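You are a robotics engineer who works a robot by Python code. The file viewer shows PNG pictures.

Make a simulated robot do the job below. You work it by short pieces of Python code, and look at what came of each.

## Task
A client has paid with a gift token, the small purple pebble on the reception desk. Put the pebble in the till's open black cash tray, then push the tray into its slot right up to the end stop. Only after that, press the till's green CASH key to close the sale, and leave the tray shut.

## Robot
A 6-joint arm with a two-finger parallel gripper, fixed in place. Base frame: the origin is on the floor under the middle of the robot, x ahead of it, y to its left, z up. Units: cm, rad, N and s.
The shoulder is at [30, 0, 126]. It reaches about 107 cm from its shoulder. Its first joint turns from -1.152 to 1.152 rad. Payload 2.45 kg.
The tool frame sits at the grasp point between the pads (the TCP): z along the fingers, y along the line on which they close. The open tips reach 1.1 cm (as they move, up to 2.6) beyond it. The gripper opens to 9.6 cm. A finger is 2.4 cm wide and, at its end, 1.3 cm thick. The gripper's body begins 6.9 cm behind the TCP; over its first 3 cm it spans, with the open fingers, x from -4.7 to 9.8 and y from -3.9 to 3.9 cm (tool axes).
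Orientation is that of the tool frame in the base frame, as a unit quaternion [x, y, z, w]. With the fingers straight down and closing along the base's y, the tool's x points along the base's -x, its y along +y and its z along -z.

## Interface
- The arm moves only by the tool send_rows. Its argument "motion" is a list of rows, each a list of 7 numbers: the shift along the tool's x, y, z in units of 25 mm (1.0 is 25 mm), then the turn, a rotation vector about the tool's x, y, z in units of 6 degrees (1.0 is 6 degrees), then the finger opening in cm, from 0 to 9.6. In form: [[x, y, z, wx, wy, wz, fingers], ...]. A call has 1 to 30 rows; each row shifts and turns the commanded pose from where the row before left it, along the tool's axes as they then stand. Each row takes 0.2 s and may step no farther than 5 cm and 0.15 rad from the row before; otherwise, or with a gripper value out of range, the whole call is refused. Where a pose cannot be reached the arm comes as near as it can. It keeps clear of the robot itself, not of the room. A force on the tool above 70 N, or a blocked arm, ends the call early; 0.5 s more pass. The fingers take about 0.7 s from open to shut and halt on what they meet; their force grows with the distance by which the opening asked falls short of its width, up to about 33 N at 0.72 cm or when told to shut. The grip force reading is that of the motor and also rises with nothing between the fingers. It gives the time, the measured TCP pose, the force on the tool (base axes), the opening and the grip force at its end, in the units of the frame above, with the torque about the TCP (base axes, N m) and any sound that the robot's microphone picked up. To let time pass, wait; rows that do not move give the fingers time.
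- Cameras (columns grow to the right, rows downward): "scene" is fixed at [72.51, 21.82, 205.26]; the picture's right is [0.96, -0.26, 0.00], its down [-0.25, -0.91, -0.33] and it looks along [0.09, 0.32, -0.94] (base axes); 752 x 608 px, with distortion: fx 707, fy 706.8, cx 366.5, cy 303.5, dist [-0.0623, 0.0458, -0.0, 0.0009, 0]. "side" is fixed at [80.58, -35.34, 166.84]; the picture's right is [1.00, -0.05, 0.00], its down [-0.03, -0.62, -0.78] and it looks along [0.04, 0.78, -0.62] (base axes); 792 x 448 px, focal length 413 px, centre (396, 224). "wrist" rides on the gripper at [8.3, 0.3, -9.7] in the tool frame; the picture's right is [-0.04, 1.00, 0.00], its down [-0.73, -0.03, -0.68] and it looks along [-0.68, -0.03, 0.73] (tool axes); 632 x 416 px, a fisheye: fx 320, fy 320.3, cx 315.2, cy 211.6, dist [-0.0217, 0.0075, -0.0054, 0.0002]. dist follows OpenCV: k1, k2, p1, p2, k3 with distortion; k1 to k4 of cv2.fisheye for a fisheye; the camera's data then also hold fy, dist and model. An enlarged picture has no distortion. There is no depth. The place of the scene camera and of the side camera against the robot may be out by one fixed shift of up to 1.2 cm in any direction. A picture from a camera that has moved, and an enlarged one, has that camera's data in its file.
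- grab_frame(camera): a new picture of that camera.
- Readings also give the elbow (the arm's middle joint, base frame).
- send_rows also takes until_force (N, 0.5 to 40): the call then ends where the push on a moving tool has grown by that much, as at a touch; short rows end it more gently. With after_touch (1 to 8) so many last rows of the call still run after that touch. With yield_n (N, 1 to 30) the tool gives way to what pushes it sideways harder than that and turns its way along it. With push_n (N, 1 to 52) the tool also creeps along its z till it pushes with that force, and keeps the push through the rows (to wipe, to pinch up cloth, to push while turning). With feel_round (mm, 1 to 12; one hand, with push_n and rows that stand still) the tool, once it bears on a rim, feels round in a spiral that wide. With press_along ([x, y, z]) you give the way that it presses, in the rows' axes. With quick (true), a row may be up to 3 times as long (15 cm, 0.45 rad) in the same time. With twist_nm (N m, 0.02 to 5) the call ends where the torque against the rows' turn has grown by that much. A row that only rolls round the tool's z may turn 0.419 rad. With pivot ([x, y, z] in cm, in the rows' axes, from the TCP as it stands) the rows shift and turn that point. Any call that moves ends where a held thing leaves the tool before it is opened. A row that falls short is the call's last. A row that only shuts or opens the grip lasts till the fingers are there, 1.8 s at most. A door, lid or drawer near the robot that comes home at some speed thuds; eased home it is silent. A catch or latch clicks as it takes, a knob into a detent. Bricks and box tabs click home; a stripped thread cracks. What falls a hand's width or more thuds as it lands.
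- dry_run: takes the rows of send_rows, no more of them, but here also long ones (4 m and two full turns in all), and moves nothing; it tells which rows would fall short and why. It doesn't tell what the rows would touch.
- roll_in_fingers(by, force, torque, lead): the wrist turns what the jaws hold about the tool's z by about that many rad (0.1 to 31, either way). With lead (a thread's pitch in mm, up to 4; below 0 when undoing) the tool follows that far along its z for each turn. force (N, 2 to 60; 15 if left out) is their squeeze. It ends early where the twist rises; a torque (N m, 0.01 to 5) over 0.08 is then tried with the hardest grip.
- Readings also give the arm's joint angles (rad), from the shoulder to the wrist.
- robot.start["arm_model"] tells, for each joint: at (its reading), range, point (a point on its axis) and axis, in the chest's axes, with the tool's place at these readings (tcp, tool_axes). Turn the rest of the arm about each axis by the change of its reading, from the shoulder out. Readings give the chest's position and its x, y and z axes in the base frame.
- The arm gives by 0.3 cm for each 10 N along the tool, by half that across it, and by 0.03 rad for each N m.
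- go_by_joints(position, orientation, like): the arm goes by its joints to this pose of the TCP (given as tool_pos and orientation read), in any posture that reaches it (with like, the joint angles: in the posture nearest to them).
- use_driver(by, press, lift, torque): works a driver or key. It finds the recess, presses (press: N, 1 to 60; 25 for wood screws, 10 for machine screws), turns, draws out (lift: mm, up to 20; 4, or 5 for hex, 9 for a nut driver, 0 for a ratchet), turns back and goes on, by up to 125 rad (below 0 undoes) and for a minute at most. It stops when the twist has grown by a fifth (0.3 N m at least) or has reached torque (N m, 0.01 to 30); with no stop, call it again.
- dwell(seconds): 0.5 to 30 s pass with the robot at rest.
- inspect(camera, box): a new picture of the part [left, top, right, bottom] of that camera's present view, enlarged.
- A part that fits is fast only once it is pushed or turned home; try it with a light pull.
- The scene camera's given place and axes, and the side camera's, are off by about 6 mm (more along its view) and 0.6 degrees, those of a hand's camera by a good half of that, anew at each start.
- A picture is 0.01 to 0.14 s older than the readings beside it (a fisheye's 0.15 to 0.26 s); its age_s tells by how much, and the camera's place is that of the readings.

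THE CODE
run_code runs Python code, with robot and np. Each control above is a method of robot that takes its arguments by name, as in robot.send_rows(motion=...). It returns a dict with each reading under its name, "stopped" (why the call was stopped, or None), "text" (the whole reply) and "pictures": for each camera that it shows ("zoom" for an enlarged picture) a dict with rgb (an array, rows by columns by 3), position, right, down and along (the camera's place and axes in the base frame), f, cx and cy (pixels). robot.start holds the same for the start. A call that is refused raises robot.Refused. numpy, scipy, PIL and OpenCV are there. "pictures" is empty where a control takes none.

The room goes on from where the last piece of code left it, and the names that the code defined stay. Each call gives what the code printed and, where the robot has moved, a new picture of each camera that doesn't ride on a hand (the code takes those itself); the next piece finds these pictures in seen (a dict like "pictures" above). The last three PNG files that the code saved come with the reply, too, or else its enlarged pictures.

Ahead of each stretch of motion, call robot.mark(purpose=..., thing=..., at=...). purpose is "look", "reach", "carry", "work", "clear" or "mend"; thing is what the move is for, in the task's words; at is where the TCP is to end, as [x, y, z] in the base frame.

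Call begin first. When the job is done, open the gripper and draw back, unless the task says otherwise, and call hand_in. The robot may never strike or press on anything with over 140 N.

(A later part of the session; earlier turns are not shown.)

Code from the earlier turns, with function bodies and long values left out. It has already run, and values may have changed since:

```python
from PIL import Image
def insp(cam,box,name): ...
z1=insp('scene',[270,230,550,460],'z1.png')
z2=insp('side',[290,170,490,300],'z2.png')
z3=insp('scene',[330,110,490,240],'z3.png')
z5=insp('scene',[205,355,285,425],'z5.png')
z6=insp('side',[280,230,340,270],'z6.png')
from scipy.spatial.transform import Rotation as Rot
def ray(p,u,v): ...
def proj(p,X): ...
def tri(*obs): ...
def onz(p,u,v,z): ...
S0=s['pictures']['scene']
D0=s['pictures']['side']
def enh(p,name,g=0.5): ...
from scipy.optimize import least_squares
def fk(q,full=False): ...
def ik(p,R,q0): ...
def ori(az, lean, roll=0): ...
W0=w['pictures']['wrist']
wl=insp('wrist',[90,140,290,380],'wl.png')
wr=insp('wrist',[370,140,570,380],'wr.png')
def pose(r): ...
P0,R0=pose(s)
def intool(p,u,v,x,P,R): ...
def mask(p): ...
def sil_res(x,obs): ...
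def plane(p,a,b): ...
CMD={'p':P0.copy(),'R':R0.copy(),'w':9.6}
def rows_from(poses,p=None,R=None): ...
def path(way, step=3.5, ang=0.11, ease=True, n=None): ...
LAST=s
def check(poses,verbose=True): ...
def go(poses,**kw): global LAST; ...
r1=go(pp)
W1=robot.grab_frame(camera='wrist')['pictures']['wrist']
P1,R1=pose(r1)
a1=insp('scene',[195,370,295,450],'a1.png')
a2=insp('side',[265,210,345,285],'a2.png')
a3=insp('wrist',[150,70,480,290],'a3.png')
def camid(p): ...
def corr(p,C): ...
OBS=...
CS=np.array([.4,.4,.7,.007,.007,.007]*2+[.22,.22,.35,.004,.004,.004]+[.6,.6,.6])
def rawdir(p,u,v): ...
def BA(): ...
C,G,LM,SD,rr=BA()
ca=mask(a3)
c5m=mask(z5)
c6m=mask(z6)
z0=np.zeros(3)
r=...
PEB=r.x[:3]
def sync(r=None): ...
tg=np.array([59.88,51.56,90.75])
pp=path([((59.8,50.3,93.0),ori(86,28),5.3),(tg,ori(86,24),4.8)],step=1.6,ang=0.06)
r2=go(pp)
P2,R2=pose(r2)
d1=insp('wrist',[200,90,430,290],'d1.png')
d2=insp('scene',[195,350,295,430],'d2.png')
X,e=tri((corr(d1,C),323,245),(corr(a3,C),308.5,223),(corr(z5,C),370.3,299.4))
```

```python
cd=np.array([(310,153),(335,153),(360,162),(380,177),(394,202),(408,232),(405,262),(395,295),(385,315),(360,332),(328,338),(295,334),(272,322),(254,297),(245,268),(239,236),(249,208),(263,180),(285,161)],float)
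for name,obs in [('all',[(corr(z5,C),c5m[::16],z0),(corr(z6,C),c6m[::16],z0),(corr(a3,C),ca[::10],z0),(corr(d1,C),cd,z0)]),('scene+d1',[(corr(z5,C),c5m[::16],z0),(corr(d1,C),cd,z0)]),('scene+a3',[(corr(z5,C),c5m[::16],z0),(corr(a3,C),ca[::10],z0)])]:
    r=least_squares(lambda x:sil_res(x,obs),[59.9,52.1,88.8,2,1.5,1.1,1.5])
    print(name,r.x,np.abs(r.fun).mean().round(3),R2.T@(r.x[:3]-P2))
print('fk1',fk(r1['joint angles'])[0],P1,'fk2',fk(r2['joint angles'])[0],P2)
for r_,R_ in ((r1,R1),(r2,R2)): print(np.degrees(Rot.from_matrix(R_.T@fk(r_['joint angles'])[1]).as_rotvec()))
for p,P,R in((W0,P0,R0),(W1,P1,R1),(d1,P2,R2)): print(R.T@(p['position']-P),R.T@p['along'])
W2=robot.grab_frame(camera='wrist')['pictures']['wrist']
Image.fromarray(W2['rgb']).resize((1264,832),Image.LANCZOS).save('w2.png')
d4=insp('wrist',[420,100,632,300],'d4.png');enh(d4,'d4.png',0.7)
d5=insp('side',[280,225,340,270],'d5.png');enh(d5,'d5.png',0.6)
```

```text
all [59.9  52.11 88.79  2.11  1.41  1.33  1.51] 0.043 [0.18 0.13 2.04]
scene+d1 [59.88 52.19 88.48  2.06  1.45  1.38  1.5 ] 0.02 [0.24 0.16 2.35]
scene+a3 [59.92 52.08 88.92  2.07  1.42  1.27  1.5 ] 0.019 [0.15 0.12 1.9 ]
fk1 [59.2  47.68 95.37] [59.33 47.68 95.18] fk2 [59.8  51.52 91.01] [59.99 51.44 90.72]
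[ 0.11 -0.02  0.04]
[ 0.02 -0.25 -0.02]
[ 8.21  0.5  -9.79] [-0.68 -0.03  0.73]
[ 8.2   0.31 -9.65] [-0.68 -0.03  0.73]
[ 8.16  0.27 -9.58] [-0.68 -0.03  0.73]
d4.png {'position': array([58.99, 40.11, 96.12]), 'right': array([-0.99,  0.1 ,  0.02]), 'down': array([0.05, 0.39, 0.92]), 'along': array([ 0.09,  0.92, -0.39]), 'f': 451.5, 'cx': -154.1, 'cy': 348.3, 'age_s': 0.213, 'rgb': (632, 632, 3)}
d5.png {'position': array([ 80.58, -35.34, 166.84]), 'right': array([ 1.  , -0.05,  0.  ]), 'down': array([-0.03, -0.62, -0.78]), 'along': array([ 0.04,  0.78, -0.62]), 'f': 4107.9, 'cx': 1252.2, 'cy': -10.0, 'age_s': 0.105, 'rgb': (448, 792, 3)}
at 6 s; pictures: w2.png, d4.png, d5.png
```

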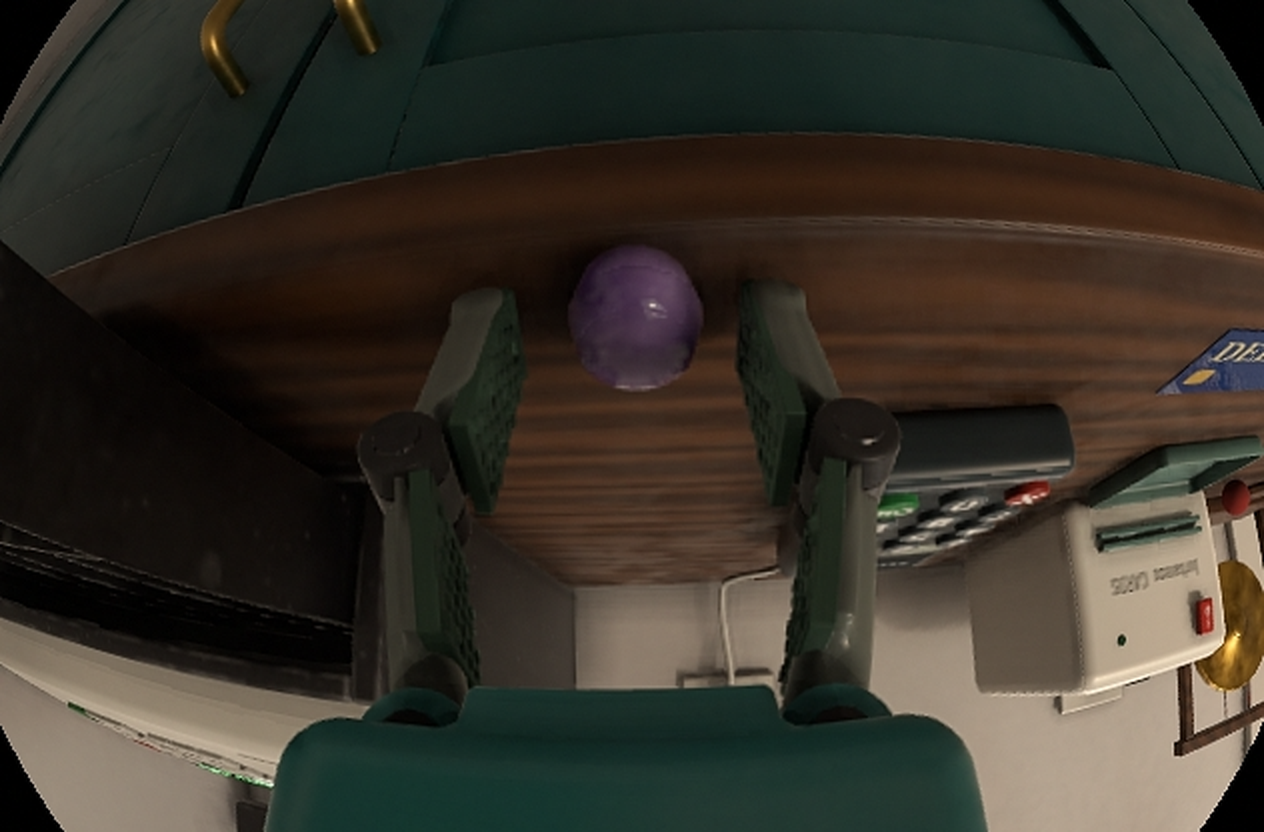

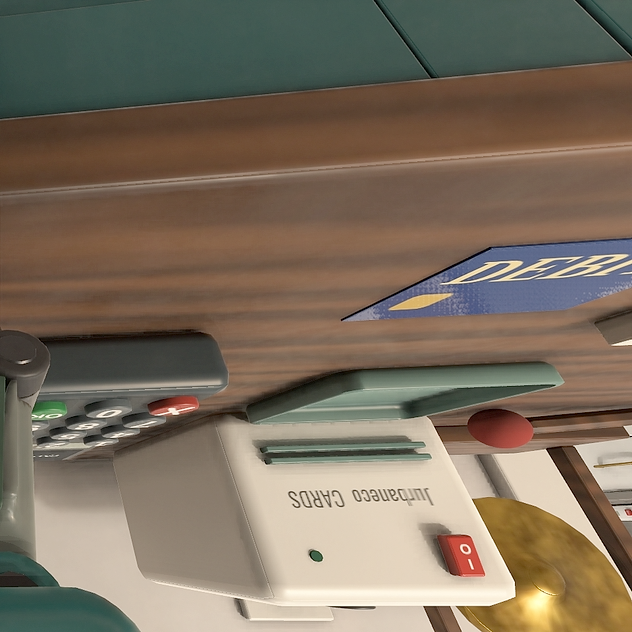

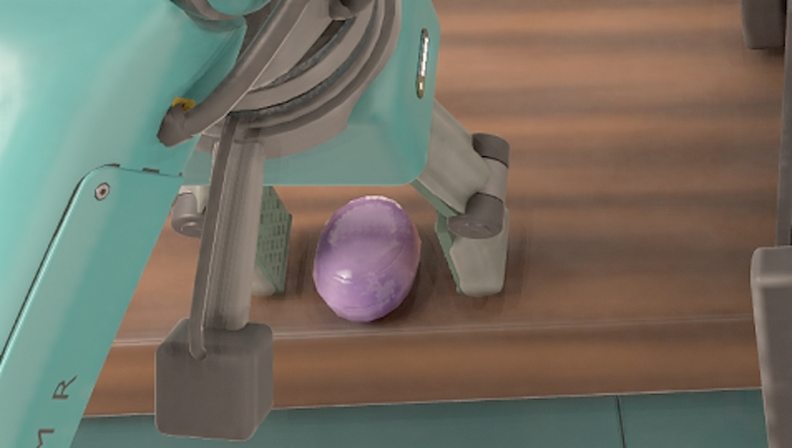

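```python
MOUNT=np.array([8.3,0.3,-9.7])
POSES=[(P0,R0,W0),(P1,R1,W1),(P2,R2,W2)]
def camM(p): return np.array([p['right'],p['down'],p['along']]).T
MR=Rot.from_matrix([R.T@camM(Wk) for P,R,Wk in POSES]).mean().as_matrix()
def poseid(p): return int(np.argmin([np.linalg.norm(p['position']-x[2]['position']) for x in POSES]))
def base(k):
    P,R,Wk=POSES[k]
    Rm=Rot.from_matrix([R,camM(Wk)@MR.T]).mean().as_matrix()
    return (P+Wk['position']-Rm@MOUNT)/2,Rm
OBS['pebble'].append((d1,323,245))
for k,uv in {'cTR':(341,320),'cBR':(492,246),'chip':(420,302),'led':(316,555),'rX':(173,406),'r0':(108,410)}.items(): OBS[k].append((d4,*uv))
F2=[]
def addF(k,lst,f):
    for p,u,v,sx,sy in lst: F2.append((p,u,v,k,(lambda G,sx=sx,sy=sy:f(G)*np.array([sx,sy,1]))))
addF(0,[(wl,404,80,1,-1),(wl,437,168,-1,-1),(wr,140,70,1,1),(wr,118,157,-1,1)],lambda G:np.array([G[0],G[1],G[2]]))
addF(1,[(a3,196,278,1,-1),(a3,212,346,-1,-1),(a3,433,268,1,1),(a3,424,336,-1,1),(a1,481,173,-1,-1),(a1,192,228,-1,1)],lambda G:np.array([G[0],G[3],G[4]]))
addF(1,[(a3,88,398,1,-1),(a3,543,388,1,1),(a1,534,237,-1,-1),(a1,109,319,-1,1),(a2,457,163,-1,-1)],lambda G:np.array([G[5],G[6],G[7]]))
addF(2,[(d1,167,209,1,-1),(d1,188,318,-1,-1),(d1,459,198,1,1),(d1,449,309,-1,1),(d5,284,292,1,1)],lambda G:np.array([G[0],G[8],G[9]]))
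addF(2,[(d1,14,399,1,-1),(d1,613,380,1,1),(d5,476,225,1,-1),(d5,188,223,1,1),(d2,518,231,-1,-1)],lambda G:np.array([G[5],G[8]+G[6]-G[3],G[9]+G[7]-G[4]]))
G0=np.array([1.2,4.81,1.1,3.05,2.3,1.4,4.3,-2.8,2.43,2.5]);GS=np.array([.05,.1,.12,.1,.4,.15,.3,.5,.1,.15])
def BA2():
    names=list(OBS);L=[];B=[base(k) for k in range(len(POSES))];npz=len(B)
    for j,k in enumerate(names):
        for p,u,v in OBS[k]: L.append((camid(p),poseid(p),*rawdir(p,u,v),j,None))
    for p,u,v,k,f in F2: L.append((camid(p),k,*rawdir(p,u,v),None,f))
    X0=np.array([tri(*OBS[k])[0] for k in names]);ng=len(G0);n1=21+ng;n2=n1+6*npz
    PS=np.array([.08,.08,.08,.002,.002,.002]*npz);FP=[S0['position'],D0['position']]
    def res(x):
        C=x[:21];G=x[21:n1];Dp=x[n1:n2].reshape(-1,6);X=x[n2:].reshape(-1,3);out=[C/CS,(G-G0)/GS,x[n1:n2]/PS]
        Rc=[Rot.from_rotvec(C[i*6+3:i*6+6]).as_matrix() for i in range(3)]
        TP=[(B[k][0]+Dp[k,:3],B[k][1]@Rot.from_rotvec(Dp[k,3:]).as_matrix()) for k in range(npz)]
        for i,k,M,dc,j,F in L:
            if i<2: o=FP[i]+C[18:21]
            else: M=TP[k][1]@MR;o=TP[k][0]+TP[k][1]@MOUNT
            o2=o+M@C[i*6:i*6+3];d=M@Rc[i]@dc;d=d/np.linalg.norm(d)
            Y=X[j] if F is None else TP[k][0]+TP[k][1]@F(G)
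            v=Y-o2;dist=np.linalg.norm(v)
            out.append((v-(v@d)*d)/np.hypot(0.05,dist*(0.0005,0.0008,0.002)[i]))
        g=lambda k:X[names.index(k)]
        out.append(np.array([(g('7')[2]-g('VOID')[2])/.05,(g('0')[2]-g('CASH')[2])/.05,(g('cTL')[2]-g('cBR')[2])/.05,(g('sTL')[1]-g('sBL')[1])/.1]))
        return np.concatenate(out)
    r=least_squares(res,np.r_[np.zeros(21),G0,np.zeros(6*npz),X0.ravel()],loss='soft_l1')
    cov=np.linalg.inv(r.jac.T@r.jac);sd=np.sqrt(np.diag(cov))[n2:].reshape(-1,3);Dp=r.x[n1:n2].reshape(-1,6)
    TP=[(B[k][0]+Dp[k,:3],B[k][1]@Rot.from_rotvec(Dp[k,3:]).as_matrix()) for k in range(npz)]
    return r.x[:21],r.x[21:n1],dict(zip(names,r.x[n2:].reshape(-1,3))),dict(zip(names,sd)),TP,r
C,G,LM,SD,TP,rr=BA2()
print(rr.cost,np.abs(rr.fun).max());print((C/CS).round(1));print(G);print([t[0] for t in TP])
for k in ['pebble','cBR','cTL','spot','rdiv1','rdiv2','div1','housing L','handle top front L','CASH']: print(k,LM[k],SD[k])
print('pebble in tool',TP[2][1].T@(LM['pebble']-TP[2][0]),'lowest tip',TP[2][0]+TP[2][1]@np.array([1.2,0,2.6]))
```

```text
23.76342940260452 2.5457773622921525
[ 0.1 -0.7  0.5 -0.4  0.3  0.3 -0.1  0.5 -0.7  0.6  0.1  0.8  0.3 -0.3
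  0.9  0.1  0.1 -0.4  0.2  0.1 -0.2]
[ 1.18  4.85  1.04  3.1   2.3   1.29  4.4  -2.39  2.48  2.47]
[array([102.29,   4.72,  88.28]), array([59.34, 47.74, 95.02]), array([60.  , 51.52, 90.9 ])]
pebble [59.89 52.18 88.56] [0.07 0.13 0.25]
cBR [39.06 54.57 87.66] [0.17 0.14 0.26]
cTL [30.47 60.   87.67] [0.23 0.18 0.27]
spot [99.67 62.11 90.04] [0.29 0.22 0.36]
rdiv1 [80.35 53.37 94.15] [0.17 0.16 0.32]
rdiv2 [88.22 53.37 94.18] [0.21 0.17 0.32]
div1 [78.86 52.88 94.29] [0.15 0.16 0.32]
housing L [71.59 61.75 96.73] [0.12 0.18 0.32]
handle top front L [80.23 39.91 94.62] [0.16 0.16 0.31]
CASH [100.28  70.22 103.27] [0.29 0.24 0.32]
pebble in tool [0.37 0.14 2.4 ] lowest tip [59.99 51.5  88.04]
at 6 s; pictures: none, as the robot has not moved
```

```python
t2=CMD['p']+np.array([-0.08,0.0,-0.45])
robot.mark(purpose='reach',thing='purple pebble',at=list(map(float,t2)))
r3=go([(t2,CMD['R'],4.2)],until_force=3)
r4=go([(CMD['p'],CMD['R'],2.2),(CMD['p'],CMD['R'],2.2)])
d3=insp('wrist',[200,90,430,290],'d3.png');enh(d3,'d3.png',0.6)
d6=insp('side',[280,225,340,270],'d6.png');enh(d6,'d6.png',0.6)
```

```text
t: 7.2
tool_pos: [59.99, 51.42, 90.7]
orientation: [-0.67, 0.712, 0.143, 0.154]
contact_force: [-0.4, -0.3, 2.3]
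wrist_torque: [0.03, 0.08, 0.0]
width: 4.21
grip_force: 0.8
joint angles: [-0.969, 0.382, 0.0, 1.972, 0.225, -1.972, -0.412]
elbow: [41.63, 16.69, 86.42]
joints allow a turn about the tool's z of: [3.316, -2.443]
chest position: [30.24, -0.05, 125.85]
chest axes: [[1.0, 0.0, -0.0016], [0.0, 1.0, -0.0007], [0.0016, 0.0007, 1.0]]
stopped in row 1: the force on the tool changed by as much as was asked; the commanded pose now lies on the row's line, as far along as the tool got
t: 8.6
tool_pos: [59.95, 51.47, 90.77]
orientation: [-0.67, 0.712, 0.143, 0.154]
contact_force: [-2.4, 1.4, 4.0]
mean force: [-1.62, 0.31, 3.43]
wrist_torque: [0.04, 0.11, 0.02]
width: 2.9
grip_force: 19.6
joint angles: [-0.969, 0.384, 0.0, 1.97, 0.227, -1.974, -0.41]
elbow: [41.45, 16.79, 86.39]
joints allow a turn about the tool's z of: [3.316, -2.443]
chest position: [30.24, -0.04, 125.86]
chest axes: [[1.0, 0.0, -0.0016], [0.0, 1.0, -0.0008], [0.0016, 0.0008, 1.0]]
d3.png {'position': array([58.84, 40.03, 96.26]), 'right': array([-0.99,  0.1 ,  0.01]), 'down': array([0.05, 0.39, 0.92]), 'along': array([ 0.09,  0.92, -0.39]), 'f': 792.5, 'cx': 316.4, 'cy': 378.7, 'age_s': 0.231, 'rgb': (632, 632, 3)}
d6.png {'position': array([ 80.58, -35.34, 166.84]), 'right': array([ 1.  , -0.05,  0.  ]), 'down': array([-0.03, -0.62, -0.78]), 'along': array([ 0.04,  0.78, -0.62]), 'f': 4107.9, 'cx': 1252.2, 'cy': -10.0, 'age_s': 0.09, 'rgb': (448, 792, 3)}
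at 9 s; pictures: scene, side, d3.png, d6.png
```

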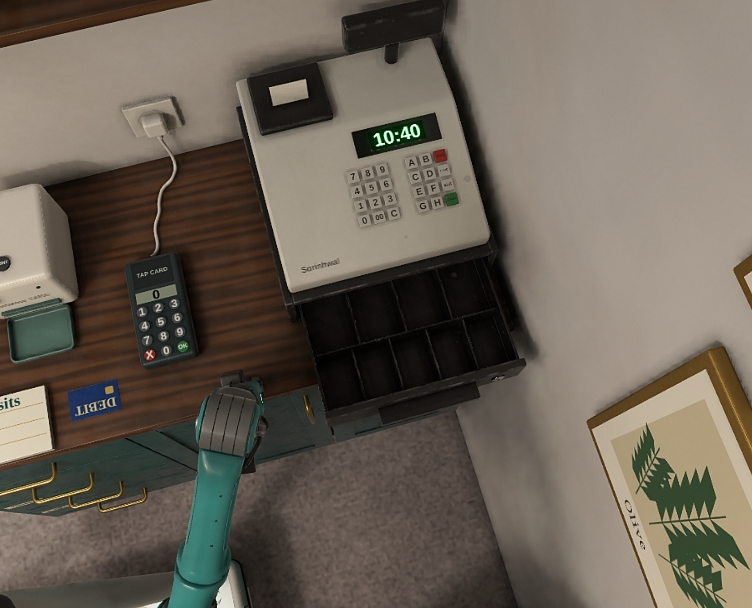

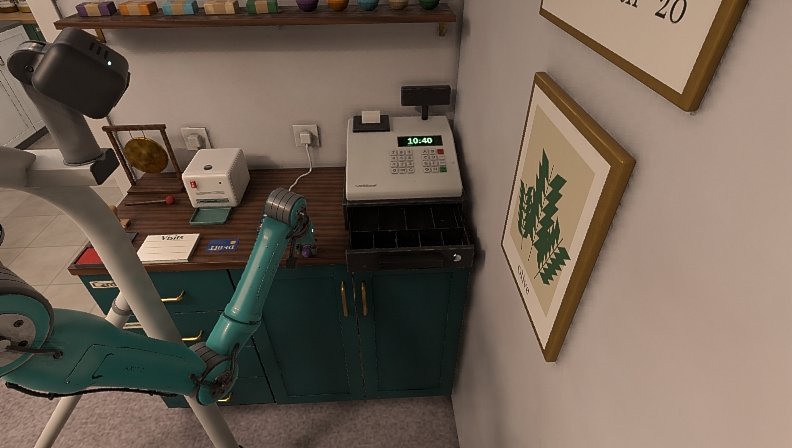

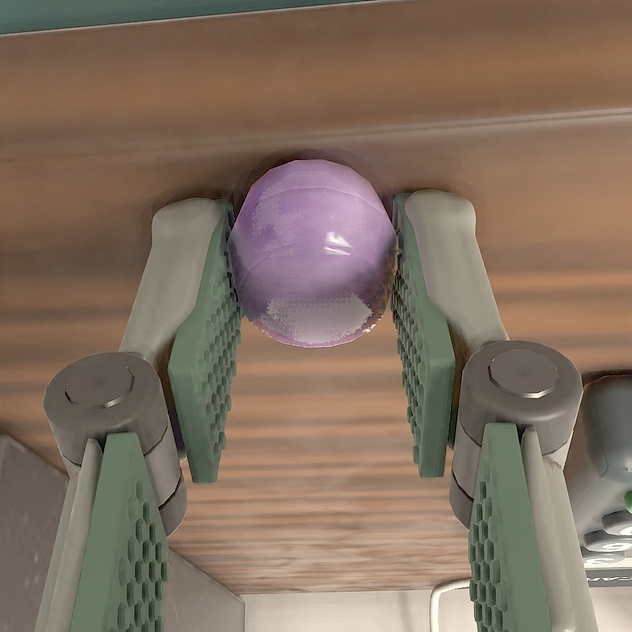

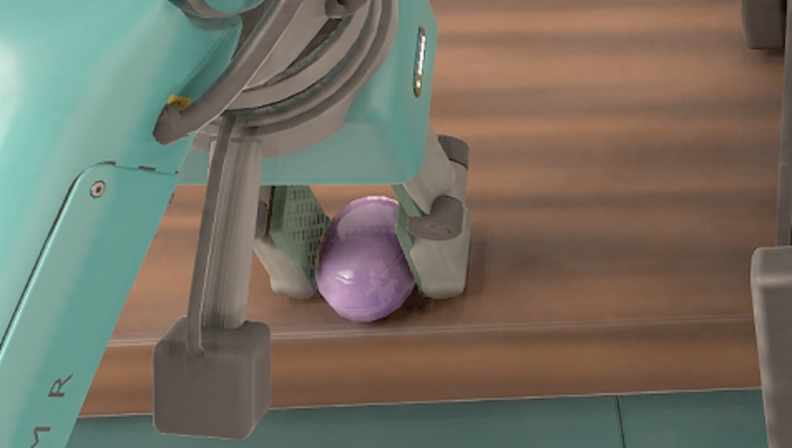

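```python
sync();CMD['w']=2.2
way=[((60.3,51.8,95),ori(86,32),2.2),((64,53,100),ori(86,38),2.2),((72,55,100.9),ori(87,30),2.2),((81,56.3,100.3),ori(89,20),2.2),((84.25,56.6,98.3),ori(90,17),2.2)]
pp=path(way,step=3,ang=0.075);print(len(pp));check(pp)
```

```text
13
[59.97 51.49 91.58] 2.2 [-0.96  0.38  0.    1.98  0.25 -1.96 -0.41] e0.00 elb [41.76 16.84 86.23] cam [59.22 39.69 93.54]
[60.08 51.6  93.2 ] 2.2 [-0.95  0.39  0.    2.01  0.28 -1.95 -0.39] e0.00 elb [42.03 16.84 86.31] cam [59.29 39.72 94.54]
[60.43 51.87 95.57] 2.2 [-0.93  0.4   0.    2.04  0.32 -1.93 -0.38] e0.00 elb [42.62 17.07 86.59] cam [59.6  39.93 96.1 ]
[62.   52.41 98.41] 2.2 [-0.9   0.45  0.    2.04  0.36 -1.93 -0.37] e0.00 elb [44.23 18.14 87.63] cam [61.17 40.45 98.34]
[ 64.21  53.06 100.06] 2.2 [-0.87  0.49  0.    2.01  0.39 -1.91 -0.39] e0.00 elb [45.81 18.82 88.58] cam [63.38 41.12 99.52]
[ 66.84  53.8  100.54] 2.2 [-0.85  0.55  0.    1.92  0.38 -1.94 -0.42] e0.00 elb [47.78 20.34 90.29] cam [ 66.09  41.84 100.61]
[ 69.9   54.56 100.84] 2.2 [-0.83  0.62  0.    1.81  0.37 -1.96 -0.46] e0.00 elb [49.83 21.69 92.22] cam [ 69.22  42.61 101.5 ]
[ 72.89  55.16 100.89] 2.2 [-0.81  0.69  0.    1.71  0.35 -1.97 -0.51] e0.00 elb [51.71 22.81 94.17] cam [ 72.31  43.26 102.18]
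[ 75.89  55.64 100.79] 2.2 [-0.79  0.75  0.    1.59  0.33 -1.98 -0.56] e0.00 elb [53.53 23.83 96.27] cam [ 75.45  43.83 102.75]
[ 78.87  56.05 100.56] 2.2 [-0.77  0.82  0.    1.46  0.29 -1.97 -0.61] e0.00 elb [55.25 24.74 98.51] cam [ 78.56  44.36 103.19]
[ 81.63  56.37 100.13] 2.2 [-0.76  0.88  0.    1.33  0.26 -1.96 -0.67] e0.00 elb [ 56.78  25.5  100.74] cam [ 81.47  44.83 103.37]
[83.4  56.53 99.  ] 2.2 [-0.75  0.91  0.    1.24  0.24 -1.93 -0.71] e0.00 elb [ 57.57  25.74 101.85] cam [ 83.35  45.09 102.57]
[84.25 56.6  98.3 ] 2.2 [-0.75  0.92  0.    1.2   0.23 -1.91 -0.73] e0.00 elb [ 57.93  25.84 102.38] cam [ 84.25  45.21 102.03]
every row is in reach
at 9 s; pictures: scene, side
```

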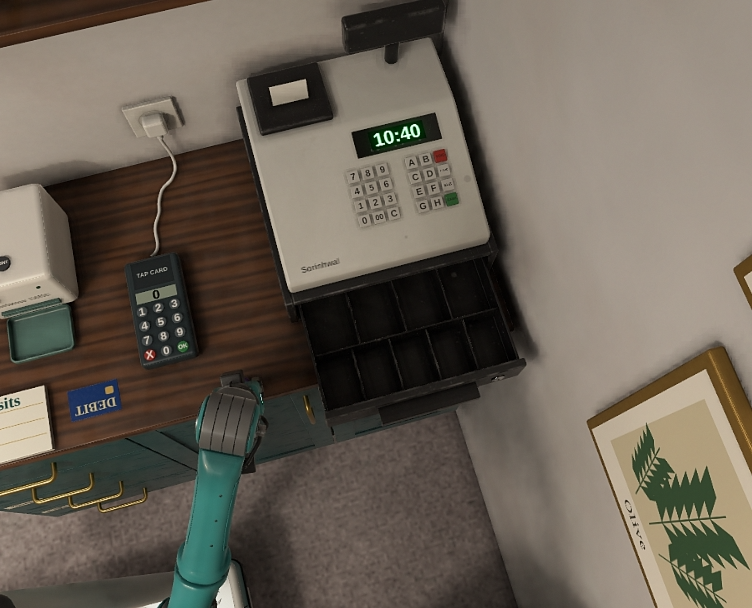

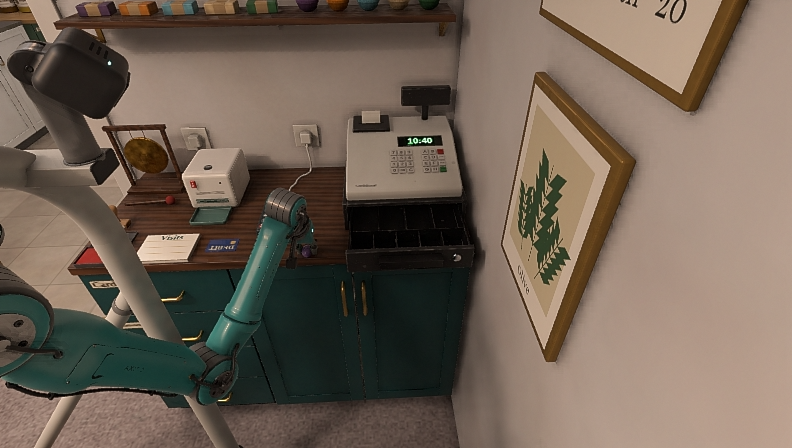

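```python
robot.mark(purpose='carry',thing='purple pebble',at=[84.25,57.0,93.2])
r5=go(pp)
P3,R3=pose(r5)
W3=robot.grab_frame(camera='wrist')['pictures']['wrist']
a=W3['rgb'].astype(float)/255
Image.fromarray((a**0.5*255).astype(np.uint8)).resize((1264,832),Image.LANCZOS).save('w3.png')
e1=insp('side',[360,175,450,255],'e1.png');enh(e1,'e1.png',0.55)
e2=insp('scene',[310,260,450,400],'e2.png');enh(e2,'e2.png',0.55)
```

```text
t: 12.2
tool_pos: [84.21, 56.55, 98.47]
orientation: [-0.698, 0.701, 0.103, 0.104]
contact_force: [0.1, -0.9, -1.5]
wrist_torque: [0.0, 0.02, 0.01]
width: 2.9
grip_force: 19.9
joint angles: [-0.745, 0.922, 0.0, 1.213, 0.229, -1.922, -0.719]
elbow: [57.77, 25.6, 102.46]
joints allow a turn about the tool's z of: [3.665, -2.269]
chest position: [30.28, -0.01, 125.85]
chest axes: [[1.0, 0.0, -0.0019], [0.0, 1.0, -0.001], [0.0019, 0.001, 1.0]]
e1.png {'position': array([ 80.58, -35.34, 166.84]), 'right': array([ 1.  , -0.05,  0.  ]), 'down': array([-0.03, -0.62, -0.78]), 'along': array([ 0.04,  0.78, -0.62]), 'f': 2310.7, 'cx': 345.6, 'cy': 274.4, 'age_s': 0.1, 'rgb': (448, 792, 3)}
e2.png {'position': array([ 72.51,  21.82, 205.26]), 'right': array([ 0.96, -0.26,  0.  ]), 'down': array([-0.25, -0.91, -0.33]), 'along': array([ 0.09,  0.32, -0.94]), 'f': 3053.0, 'cx': 317.6, 'cy': 187.8, 'age_s': 0.082, 'rgb': (605, 752, 3)}
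at 12 s; pictures: scene, side, w3.png, e1.png, e2.png
```

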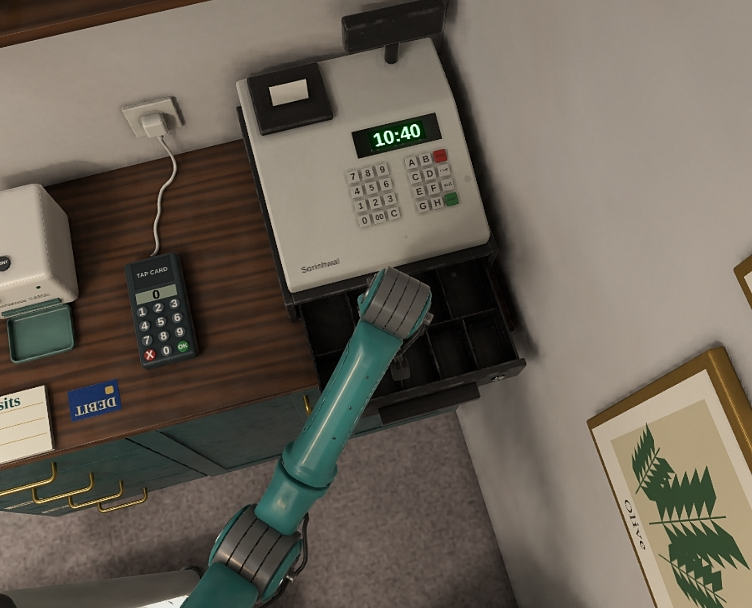

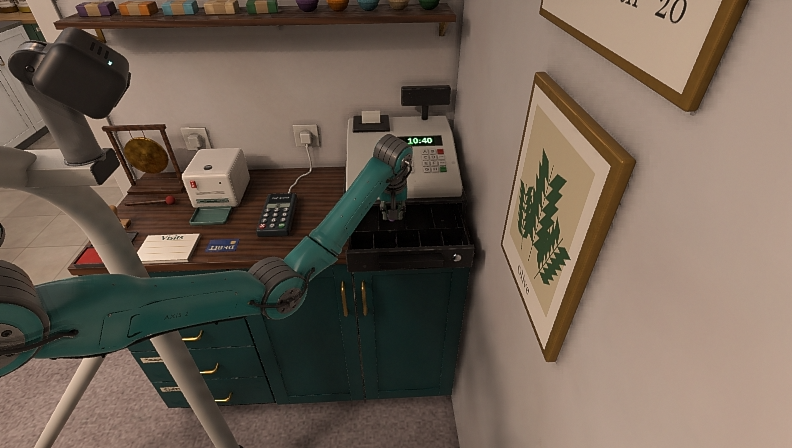

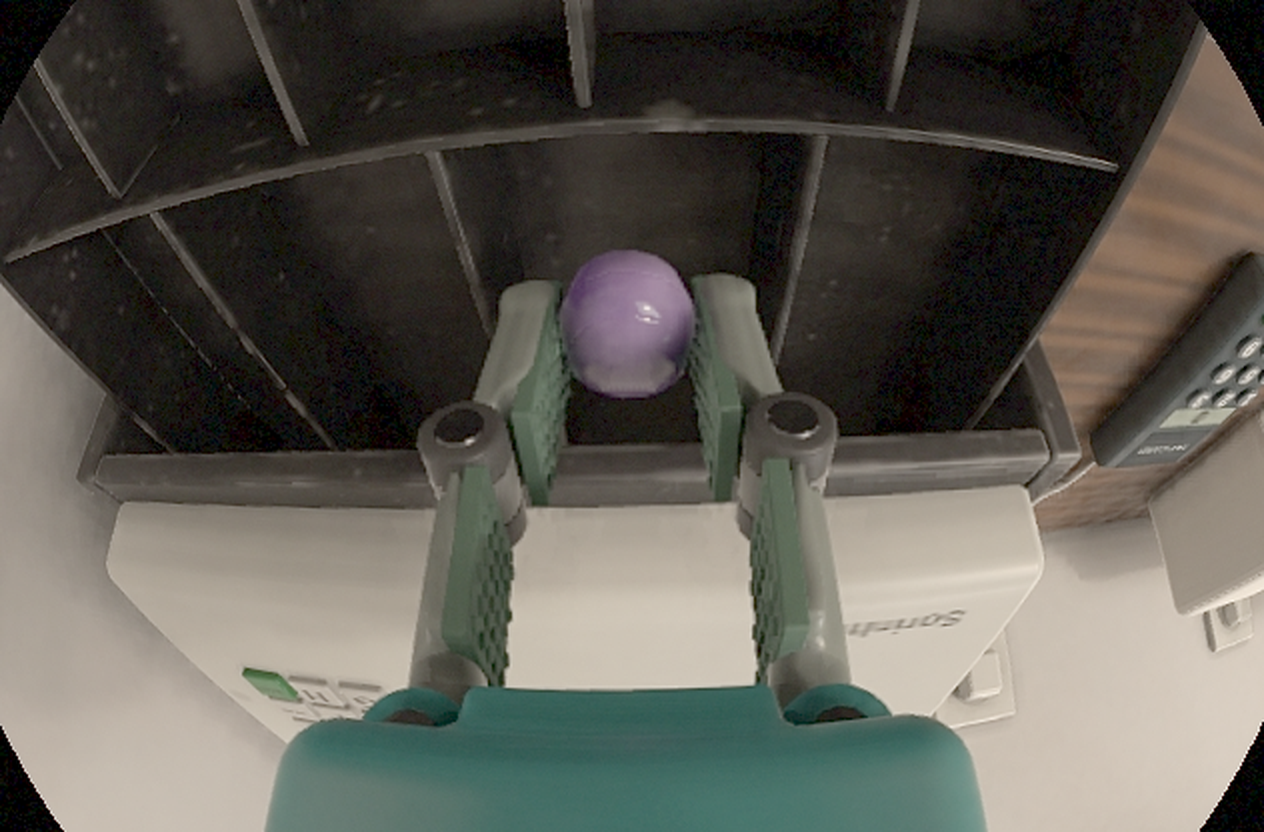

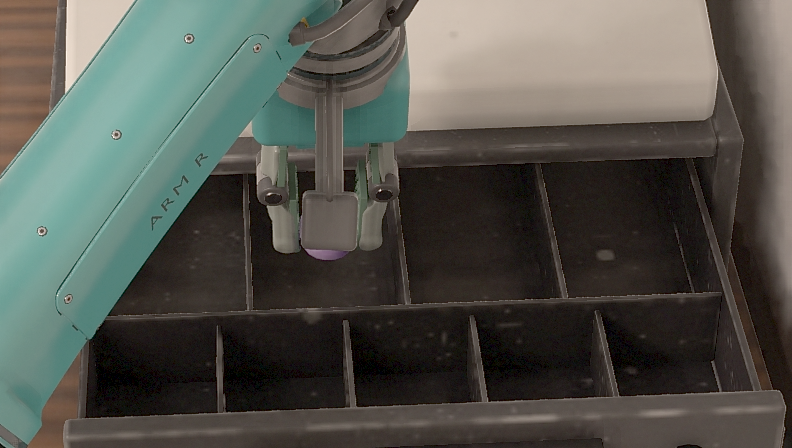

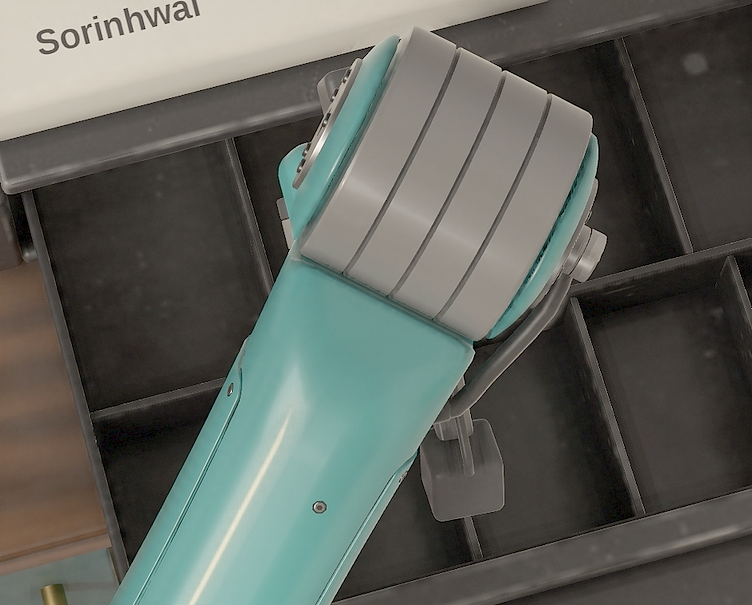

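```python
Wc=corr(W3,C)
def w2(u,v): return (u+0.5)/2-0.5,(v+0.5)/2-0.5
for n,u,v in [('rdiv2',433,152),('rdiv2 b',487,320),('rdiv1',821,137),('rdiv1 b',778,355),('rdiv3',155,214),('cross',627,124)]:
    print(n,onz(Wc,*w2(u,v),94.4))
print('rdiv1',tri((Wc,*w2(821,137)),(corr(z1,C),245,296)),'rdiv2',tri((Wc,*w2(433,152)),(corr(z1,C),366,264)))
print('CASH',tri((Wc,*w2(270,686)),(corr(z3,C),568,413)))
print(fk(r5['joint angles'])[0],W3['position']-R3@MOUNT,P3)
f1=insp('wrist',[100,310,200,380],'f1.png')
f2=insp('wrist',[0,0,300,260],'f2.png');enh(f2,'f2.png',0.5)
```

```text
rdiv2 [87.96 53.32 94.4 ]
rdiv2 b [87.97 58.87 94.4 ]
rdiv1 [80.05 53.35 94.4 ]
rdiv1 b [79.95 60.9  94.4 ]
rdiv3 [95.86 53.41 94.4 ]
cross [83.97 53.06 94.4 ]
rdiv1 (array([80.28, 53.08, 94.92]), [0.09, 0.09]) rdiv2 (array([88.16, 53.45, 94.12]), [0.11, 0.11])
CASH (array([100.16,  70.28, 103.32]), [0.14, 0.14])
[84.09 56.38 98.8 ] [84.15 56.61 98.55] [84.21 56.55 98.47]
f1.png {'position': array([ 83.8 ,  45.86, 105.43]), 'right': array([-1.  ,  0.04,  0.01]), 'down': array([0.03, 0.5 , 0.86]), 'along': array([ 0.03,  0.86, -0.51]), 'f': 1181.8, 'cx': 1094.4, 'cy': -309.6, 'age_s': 0.242, 'rgb': (632, 632, 3)}
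f2.png {'position': array([ 83.8 ,  45.86, 105.43]), 'right': array([-1.  ,  0.04,  0.01]), 'down': array([0.03, 0.5 , 0.86]), 'along': array([ 0.03,  0.86, -0.51]), 'f': 264.5, 'cx': 567.0, 'cy': 567.0, 'age_s': 0.242, 'rgb': (632, 632, 3)}
at 12 s; pictures: f1.png, f2.png
```

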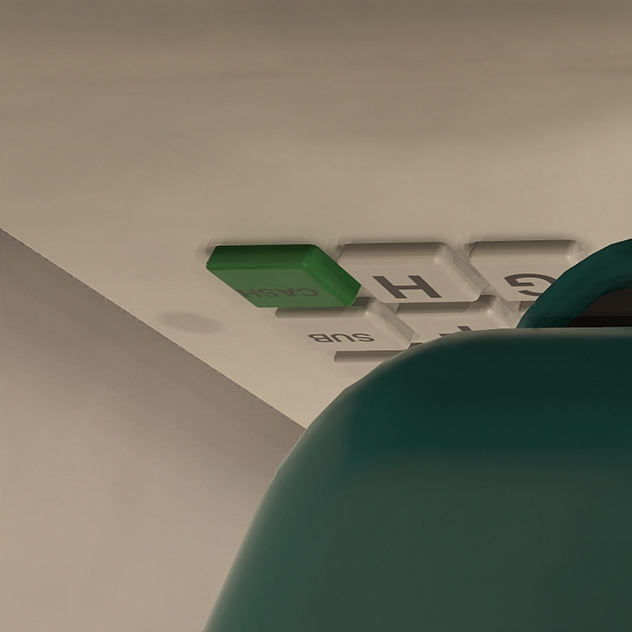

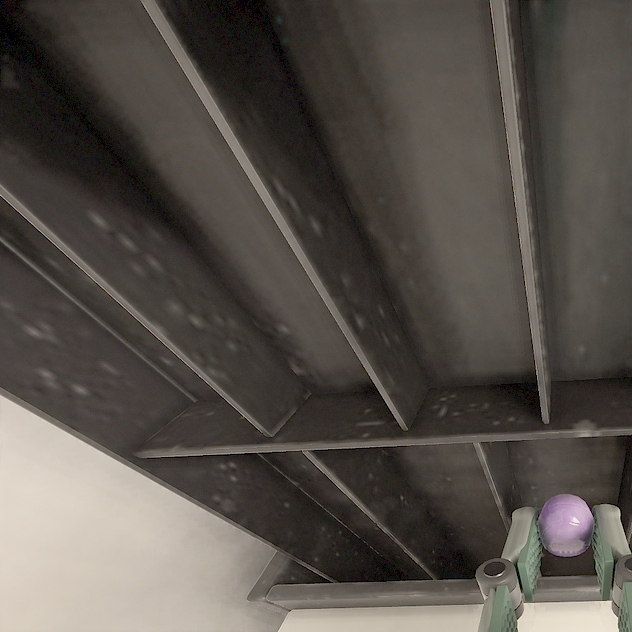

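```python
sync();CMD['w']=2.2
x=CMD['p'][0]-0.13
pp=path([((x,57.0,94.1),ori(90,15),2.2)],step=2.0,ang=0.05)
r6=go(pp)
if not r6['stopped']:
    r7=go([(np.array([x,57.0,z]),ori(90,15),2.2) for z in (93.7,93.4,93.15,92.9,92.65,92.4,92.15)],until_force=2.5)
g1=insp('wrist',[130,20,500,320],'g1.png');enh(g1,'g1.png',0.5)
```

```text
t: 13.5
tool_pos: [83.98, 56.95, 93.92]
orientation: [-0.7, 0.702, 0.091, 0.093]
contact_force: [0.0, -0.8, -1.0]
wrist_torque: [0.0, 0.05, -0.02]
width: 2.9
grip_force: 19.5
joint angles: [-0.761, 0.888, 0.0, 1.161, 0.194, -1.857, -0.737]
elbow: [57.0, 25.7, 101.3]
joints allow a turn about the tool's z of: [3.665, -2.269]
chest position: [30.28, -0.01, 125.84]
chest axes: [[1.0, 0.0, -0.0019], [0.0, 1.0, -0.001], [0.0019, 0.001, 1.0]]
t: 14.8
tool_pos: [83.85, 56.75, 93.44]
orientation: [-0.7, 0.702, 0.091, 0.094]
contact_force: [-0.4, 0.0, 0.5]
wrist_torque: [0.0, -0.04, 0.01]
width: 2.9
grip_force: 19.8
joint angles: [-0.761, 0.88, 0.0, 1.161, 0.194, -1.848, -0.737]
elbow: [56.98, 25.52, 100.91]
joints allow a turn about the tool's z of: [3.665, -2.269]
chest position: [30.28, -0.01, 125.85]
chest axes: [[1.0, 0.0, -0.0019], [0.0, 1.0, -0.001], [0.0019, 0.001, 1.0]]
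stopped in row 4: the force on the tool changed by as much as was asked; the commanded pose now lies on the row's line, as far along as the tool got
g1.png {'position': array([ 83.51,  46.42, 100.54]), 'right': array([-1.  ,  0.04,  0.01]), 'down': array([0.03, 0.53, 0.85]), 'along': array([ 0.03,  0.85, -0.53]), 'f': 405.0, 'cx': 316.3, 'cy': 397.3, 'age_s': 0.223, 'rgb': (632, 632, 3)}
at 15 s; pictures: scene, side, g1.png
```

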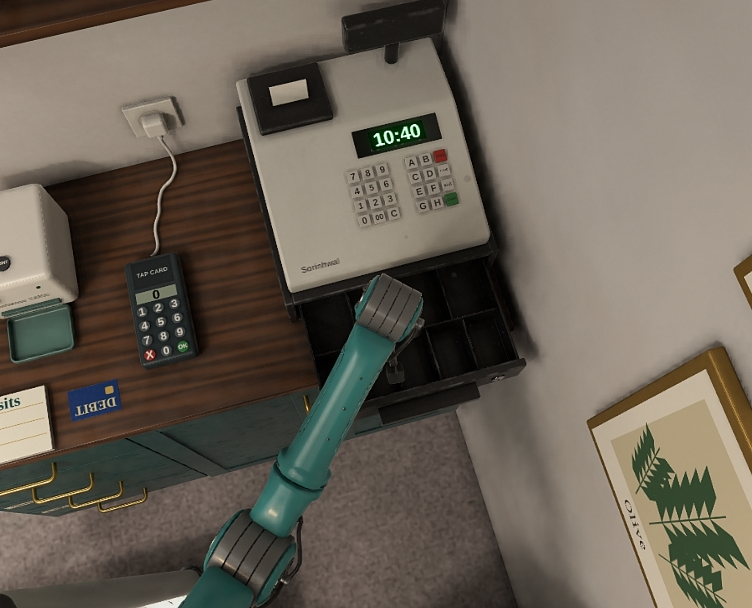

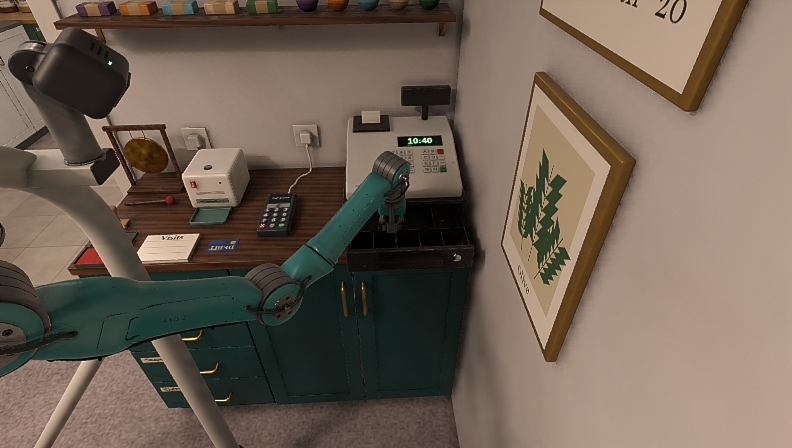

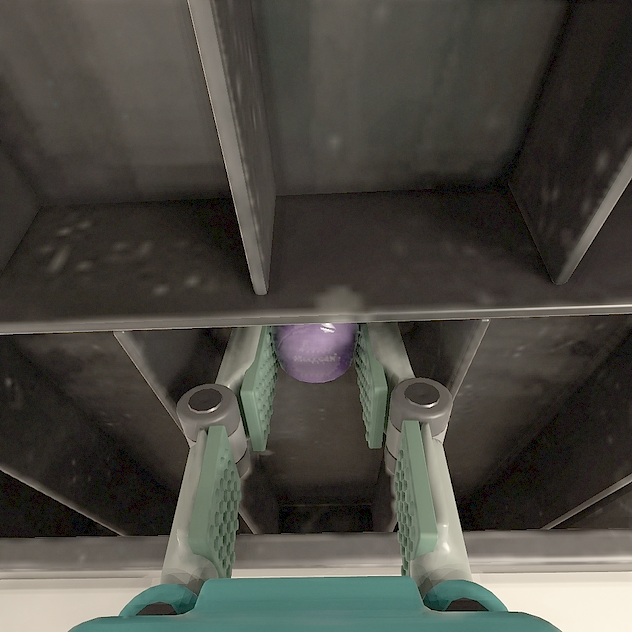

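```python
gc=corr(g1,C)
def ony(p,u,v,y):
    o,d=ray(p,u,v);return o+d*(y-o[1])/d[1]
top=onz(gc,400,312,94.5);print('cross top',top,'floor',ony(gc,400,192,top[1]),'rdiv',onz(gc,120,332,94.5),onz(gc,486,321,94.5))
print('pebble bottom approx',CMD['p'][2]-2.87)
for n,uv in {'handle front top':(470,317),'handle front bottom':(470,335)}.items(): print(n,ony(corr(z2,C),*uv,39.8))
p_rel=CMD['p'].copy();R_rel=CMD['R'].copy()
CMD['w']=3.6
way=[((83.9,56.3,97.3),ori(90,19),3.6),((84.5,52,101.3),ori(90,31),2.6),((86.5,42,101.3),ori(90,44),0.6),((87.8,35.9,98.5),ori(90,46),0),((88.2,35.2,95.3),ori(90,45),0)]
pp=path(way,step=3.2,ang=0.09);print(len(pp));check(pp)
```

```text
cross top [81.99 52.75 94.5 ] floor [81.51 52.75 90.33] rdiv [87.9  53.08 94.5 ] [80.17 53.1  94.5 ]
pebble bottom approx 90.57
handle front top [88.33 39.8  94.58]
handle front bottom [88.37 39.8  92.75]
12
[83.86 56.7  94.68] 3.6 [-0.75  0.88  0.    1.18  0.21 -1.86 -0.73] e0.00 elb [ 57.01  25.41 100.89] cam [83.82 45.37 98.58]
[83.89 56.41 96.84] 3.6 [-0.74  0.89  0.    1.23  0.25 -1.88 -0.73] e0.00 elb [ 57.37  25.14 101.01] cam [ 83.88  44.93 100.29]
[84.02 55.35 99.17] 3.3 [-0.71  0.87  0.    1.31  0.32 -1.89 -0.71] e0.00 elb [ 57.74  23.99 100.3 ] cam [ 84.02  43.63 101.68]
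[ 84.31  53.29 100.96] 2.8 [-0.67  0.83  0.    1.41  0.4  -1.9  -0.71] e0.00 elb [58.06 22.18 99.06] cam [ 84.31  41.4  102.42]
[ 84.68  50.92 101.3 ] 2.3 [-0.62  0.79  0.    1.49  0.48 -1.88 -0.71] e0.00 elb [58.05 20.01 97.4 ] cam [ 84.68  38.95 101.8 ]
[ 85.27  47.9  101.3 ] 1.7 [-0.56  0.74  0.    1.56  0.56 -1.87 -0.72] e0.00 elb [57.99 17.59 95.81] cam [ 85.27  35.92 100.97]
[ 85.96  44.57 101.3 ] 1.1 [-0.49  0.69  0.    1.62  0.64 -1.86 -0.74] e0.00 elb [57.9  15.05 94.4 ] cam [ 85.96  32.64 100.13]
[ 86.61  41.44 101.27] 0.5 [-0.43  0.66  0.    1.66  0.72 -1.85 -0.77] e0.00 elb [57.77 12.8  93.31] cam [86.61 29.61 99.39]
[ 87.25  38.13 100.28] 0.3 [-0.37  0.63  0.    1.68  0.76 -1.86 -0.8 ] e0.00 elb [57.49 10.82 92.38] cam [87.25 26.33 98.21]
[87.8 35.9 98.5] 0.0 [-0.33  0.6   0.    1.68  0.79 -1.85 -0.85] e0.00 elb [56.85  9.32 91.43] cam [87.8  24.13 96.24]
[88.08 35.3  96.54] 0.0 [-0.32  0.58  0.    1.66  0.77 -1.83 -0.88] e0.00 elb [56.29  8.89 90.89] cam [88.08 23.51 94.42]
[88.2 35.2 95.3] 0.0 [-0.32  0.56  0.    1.65  0.76 -1.82 -0.9 ] e0.00 elb [55.91  8.74 90.57] cam [88.2  23.39 93.25]
every row is in reach
at 15 s; pictures: scene, side
```

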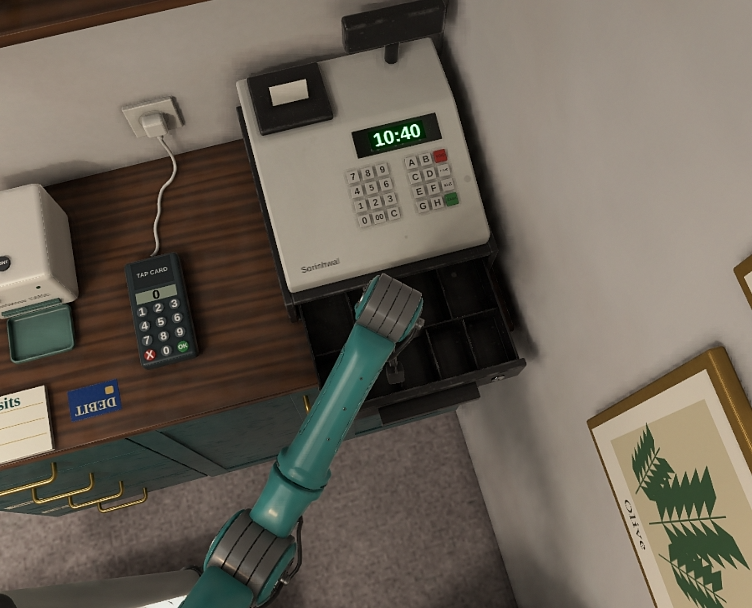

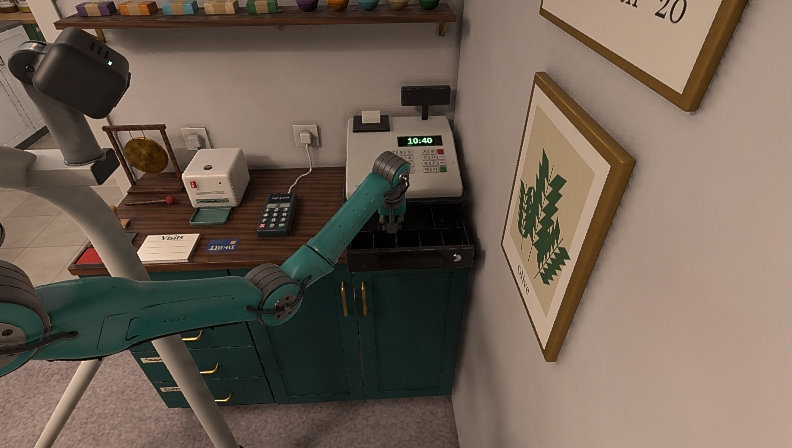

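```python
robot.mark(purpose='clear',thing='purple pebble',at=[84.0,55.4,99.2])
r8=go([(p_rel,R_rel,3.6),(p_rel,R_rel,3.6)])
if r8['width']>3.3:
    way[-1]=((88.2,35.2,95.0),ori(90,45),0)
    pp=path(way,step=3.2,ang=0.09)
    robot.mark(purpose='reach',thing='cash tray',at=[88.2,35.2,95.0])
    r9=go(pp)
    P4,R4=pose(r9)
    W4=robot.grab_frame(camera='wrist')['pictures']['wrist']
    a=W4['rgb'].astype(float)/255
    Image.fromarray((a**0.55*255).astype(np.uint8)).resize((1264,832),Image.LANCZOS).save('w4.png')
    h1=insp('scene',[290,250,530,450],'h1.png');enh(h1,'h1.png',0.55)
    h2=insp('side',[340,190,490,300],'h2.png');enh(h2,'h2.png',0.55)
```

```text
t: 15.9
tool_pos: [84.02, 56.71, 93.28]
orientation: [-0.7, 0.702, 0.091, 0.093]
contact_force: [0.4, -0.7, 0.2]
mean force: [0.14, 0.06, -0.15]
wrist_torque: [0.0, 0.01, -0.01]
width: 3.64
grip_force: 0.2
joint angles: [-0.759, 0.88, 0.0, 1.161, 0.194, -1.85, -0.738]
elbow: [56.88, 25.27, 100.82]
joints allow a turn about the tool's z of: [3.665, -2.269]
chest position: [30.28, -0.01, 125.85]
chest axes: [[1.0, 0.0, -0.0019], [0.0, 1.0, -0.001], [0.0019, 0.001, 1.0]]
t: 18.8
tool_pos: [88.29, 35.11, 94.98]
orientation: [0.653, -0.652, -0.273, -0.271]
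contact_force: [0.2, -0.8, -0.4]
wrist_torque: [-0.01, 0.02, 0.01]
width: 0.0
grip_force: 26.9
joint angles: [-0.323, 0.562, 0.0, 1.648, 0.766, -1.813, -0.902]
elbow: [55.89, 8.64, 90.78]
joints allow a turn about the tool's z of: [3.84, -2.094]
chest position: [30.28, -0.09, 125.84]
chest axes: [[1.0, -0.0002, -0.0019], [0.0002, 1.0, -0.0005], [0.0019, 0.0005, 1.0]]
h1.png {'position': array([ 72.51,  21.82, 205.26]), 'right': array([ 0.96, -0.26,  0.  ]), 'down': array([-0.25, -0.91, -0.33]), 'along': array([ 0.09,  0.32, -0.94]), 'f': 2129.6, 'cx': 244.2, 'cy': 161.5, 'age_s': 0.094, 'rgb': (605, 752, 3)}
h2.png {'position': array([ 80.58, -35.34, 166.84]), 'right': array([ 1.  , -0.05,  0.  ]), 'down': array([-0.03, -0.62, -0.78]), 'along': array([ 0.04,  0.78, -0.62]), 'f': 1680.5, 'cx': 318.6, 'cy': 138.5, 'age_s': 0.079, 'rgb': (448, 792, 3)}
at 19 s; pictures: scene, side, w4.png, h1.png, h2.png
```

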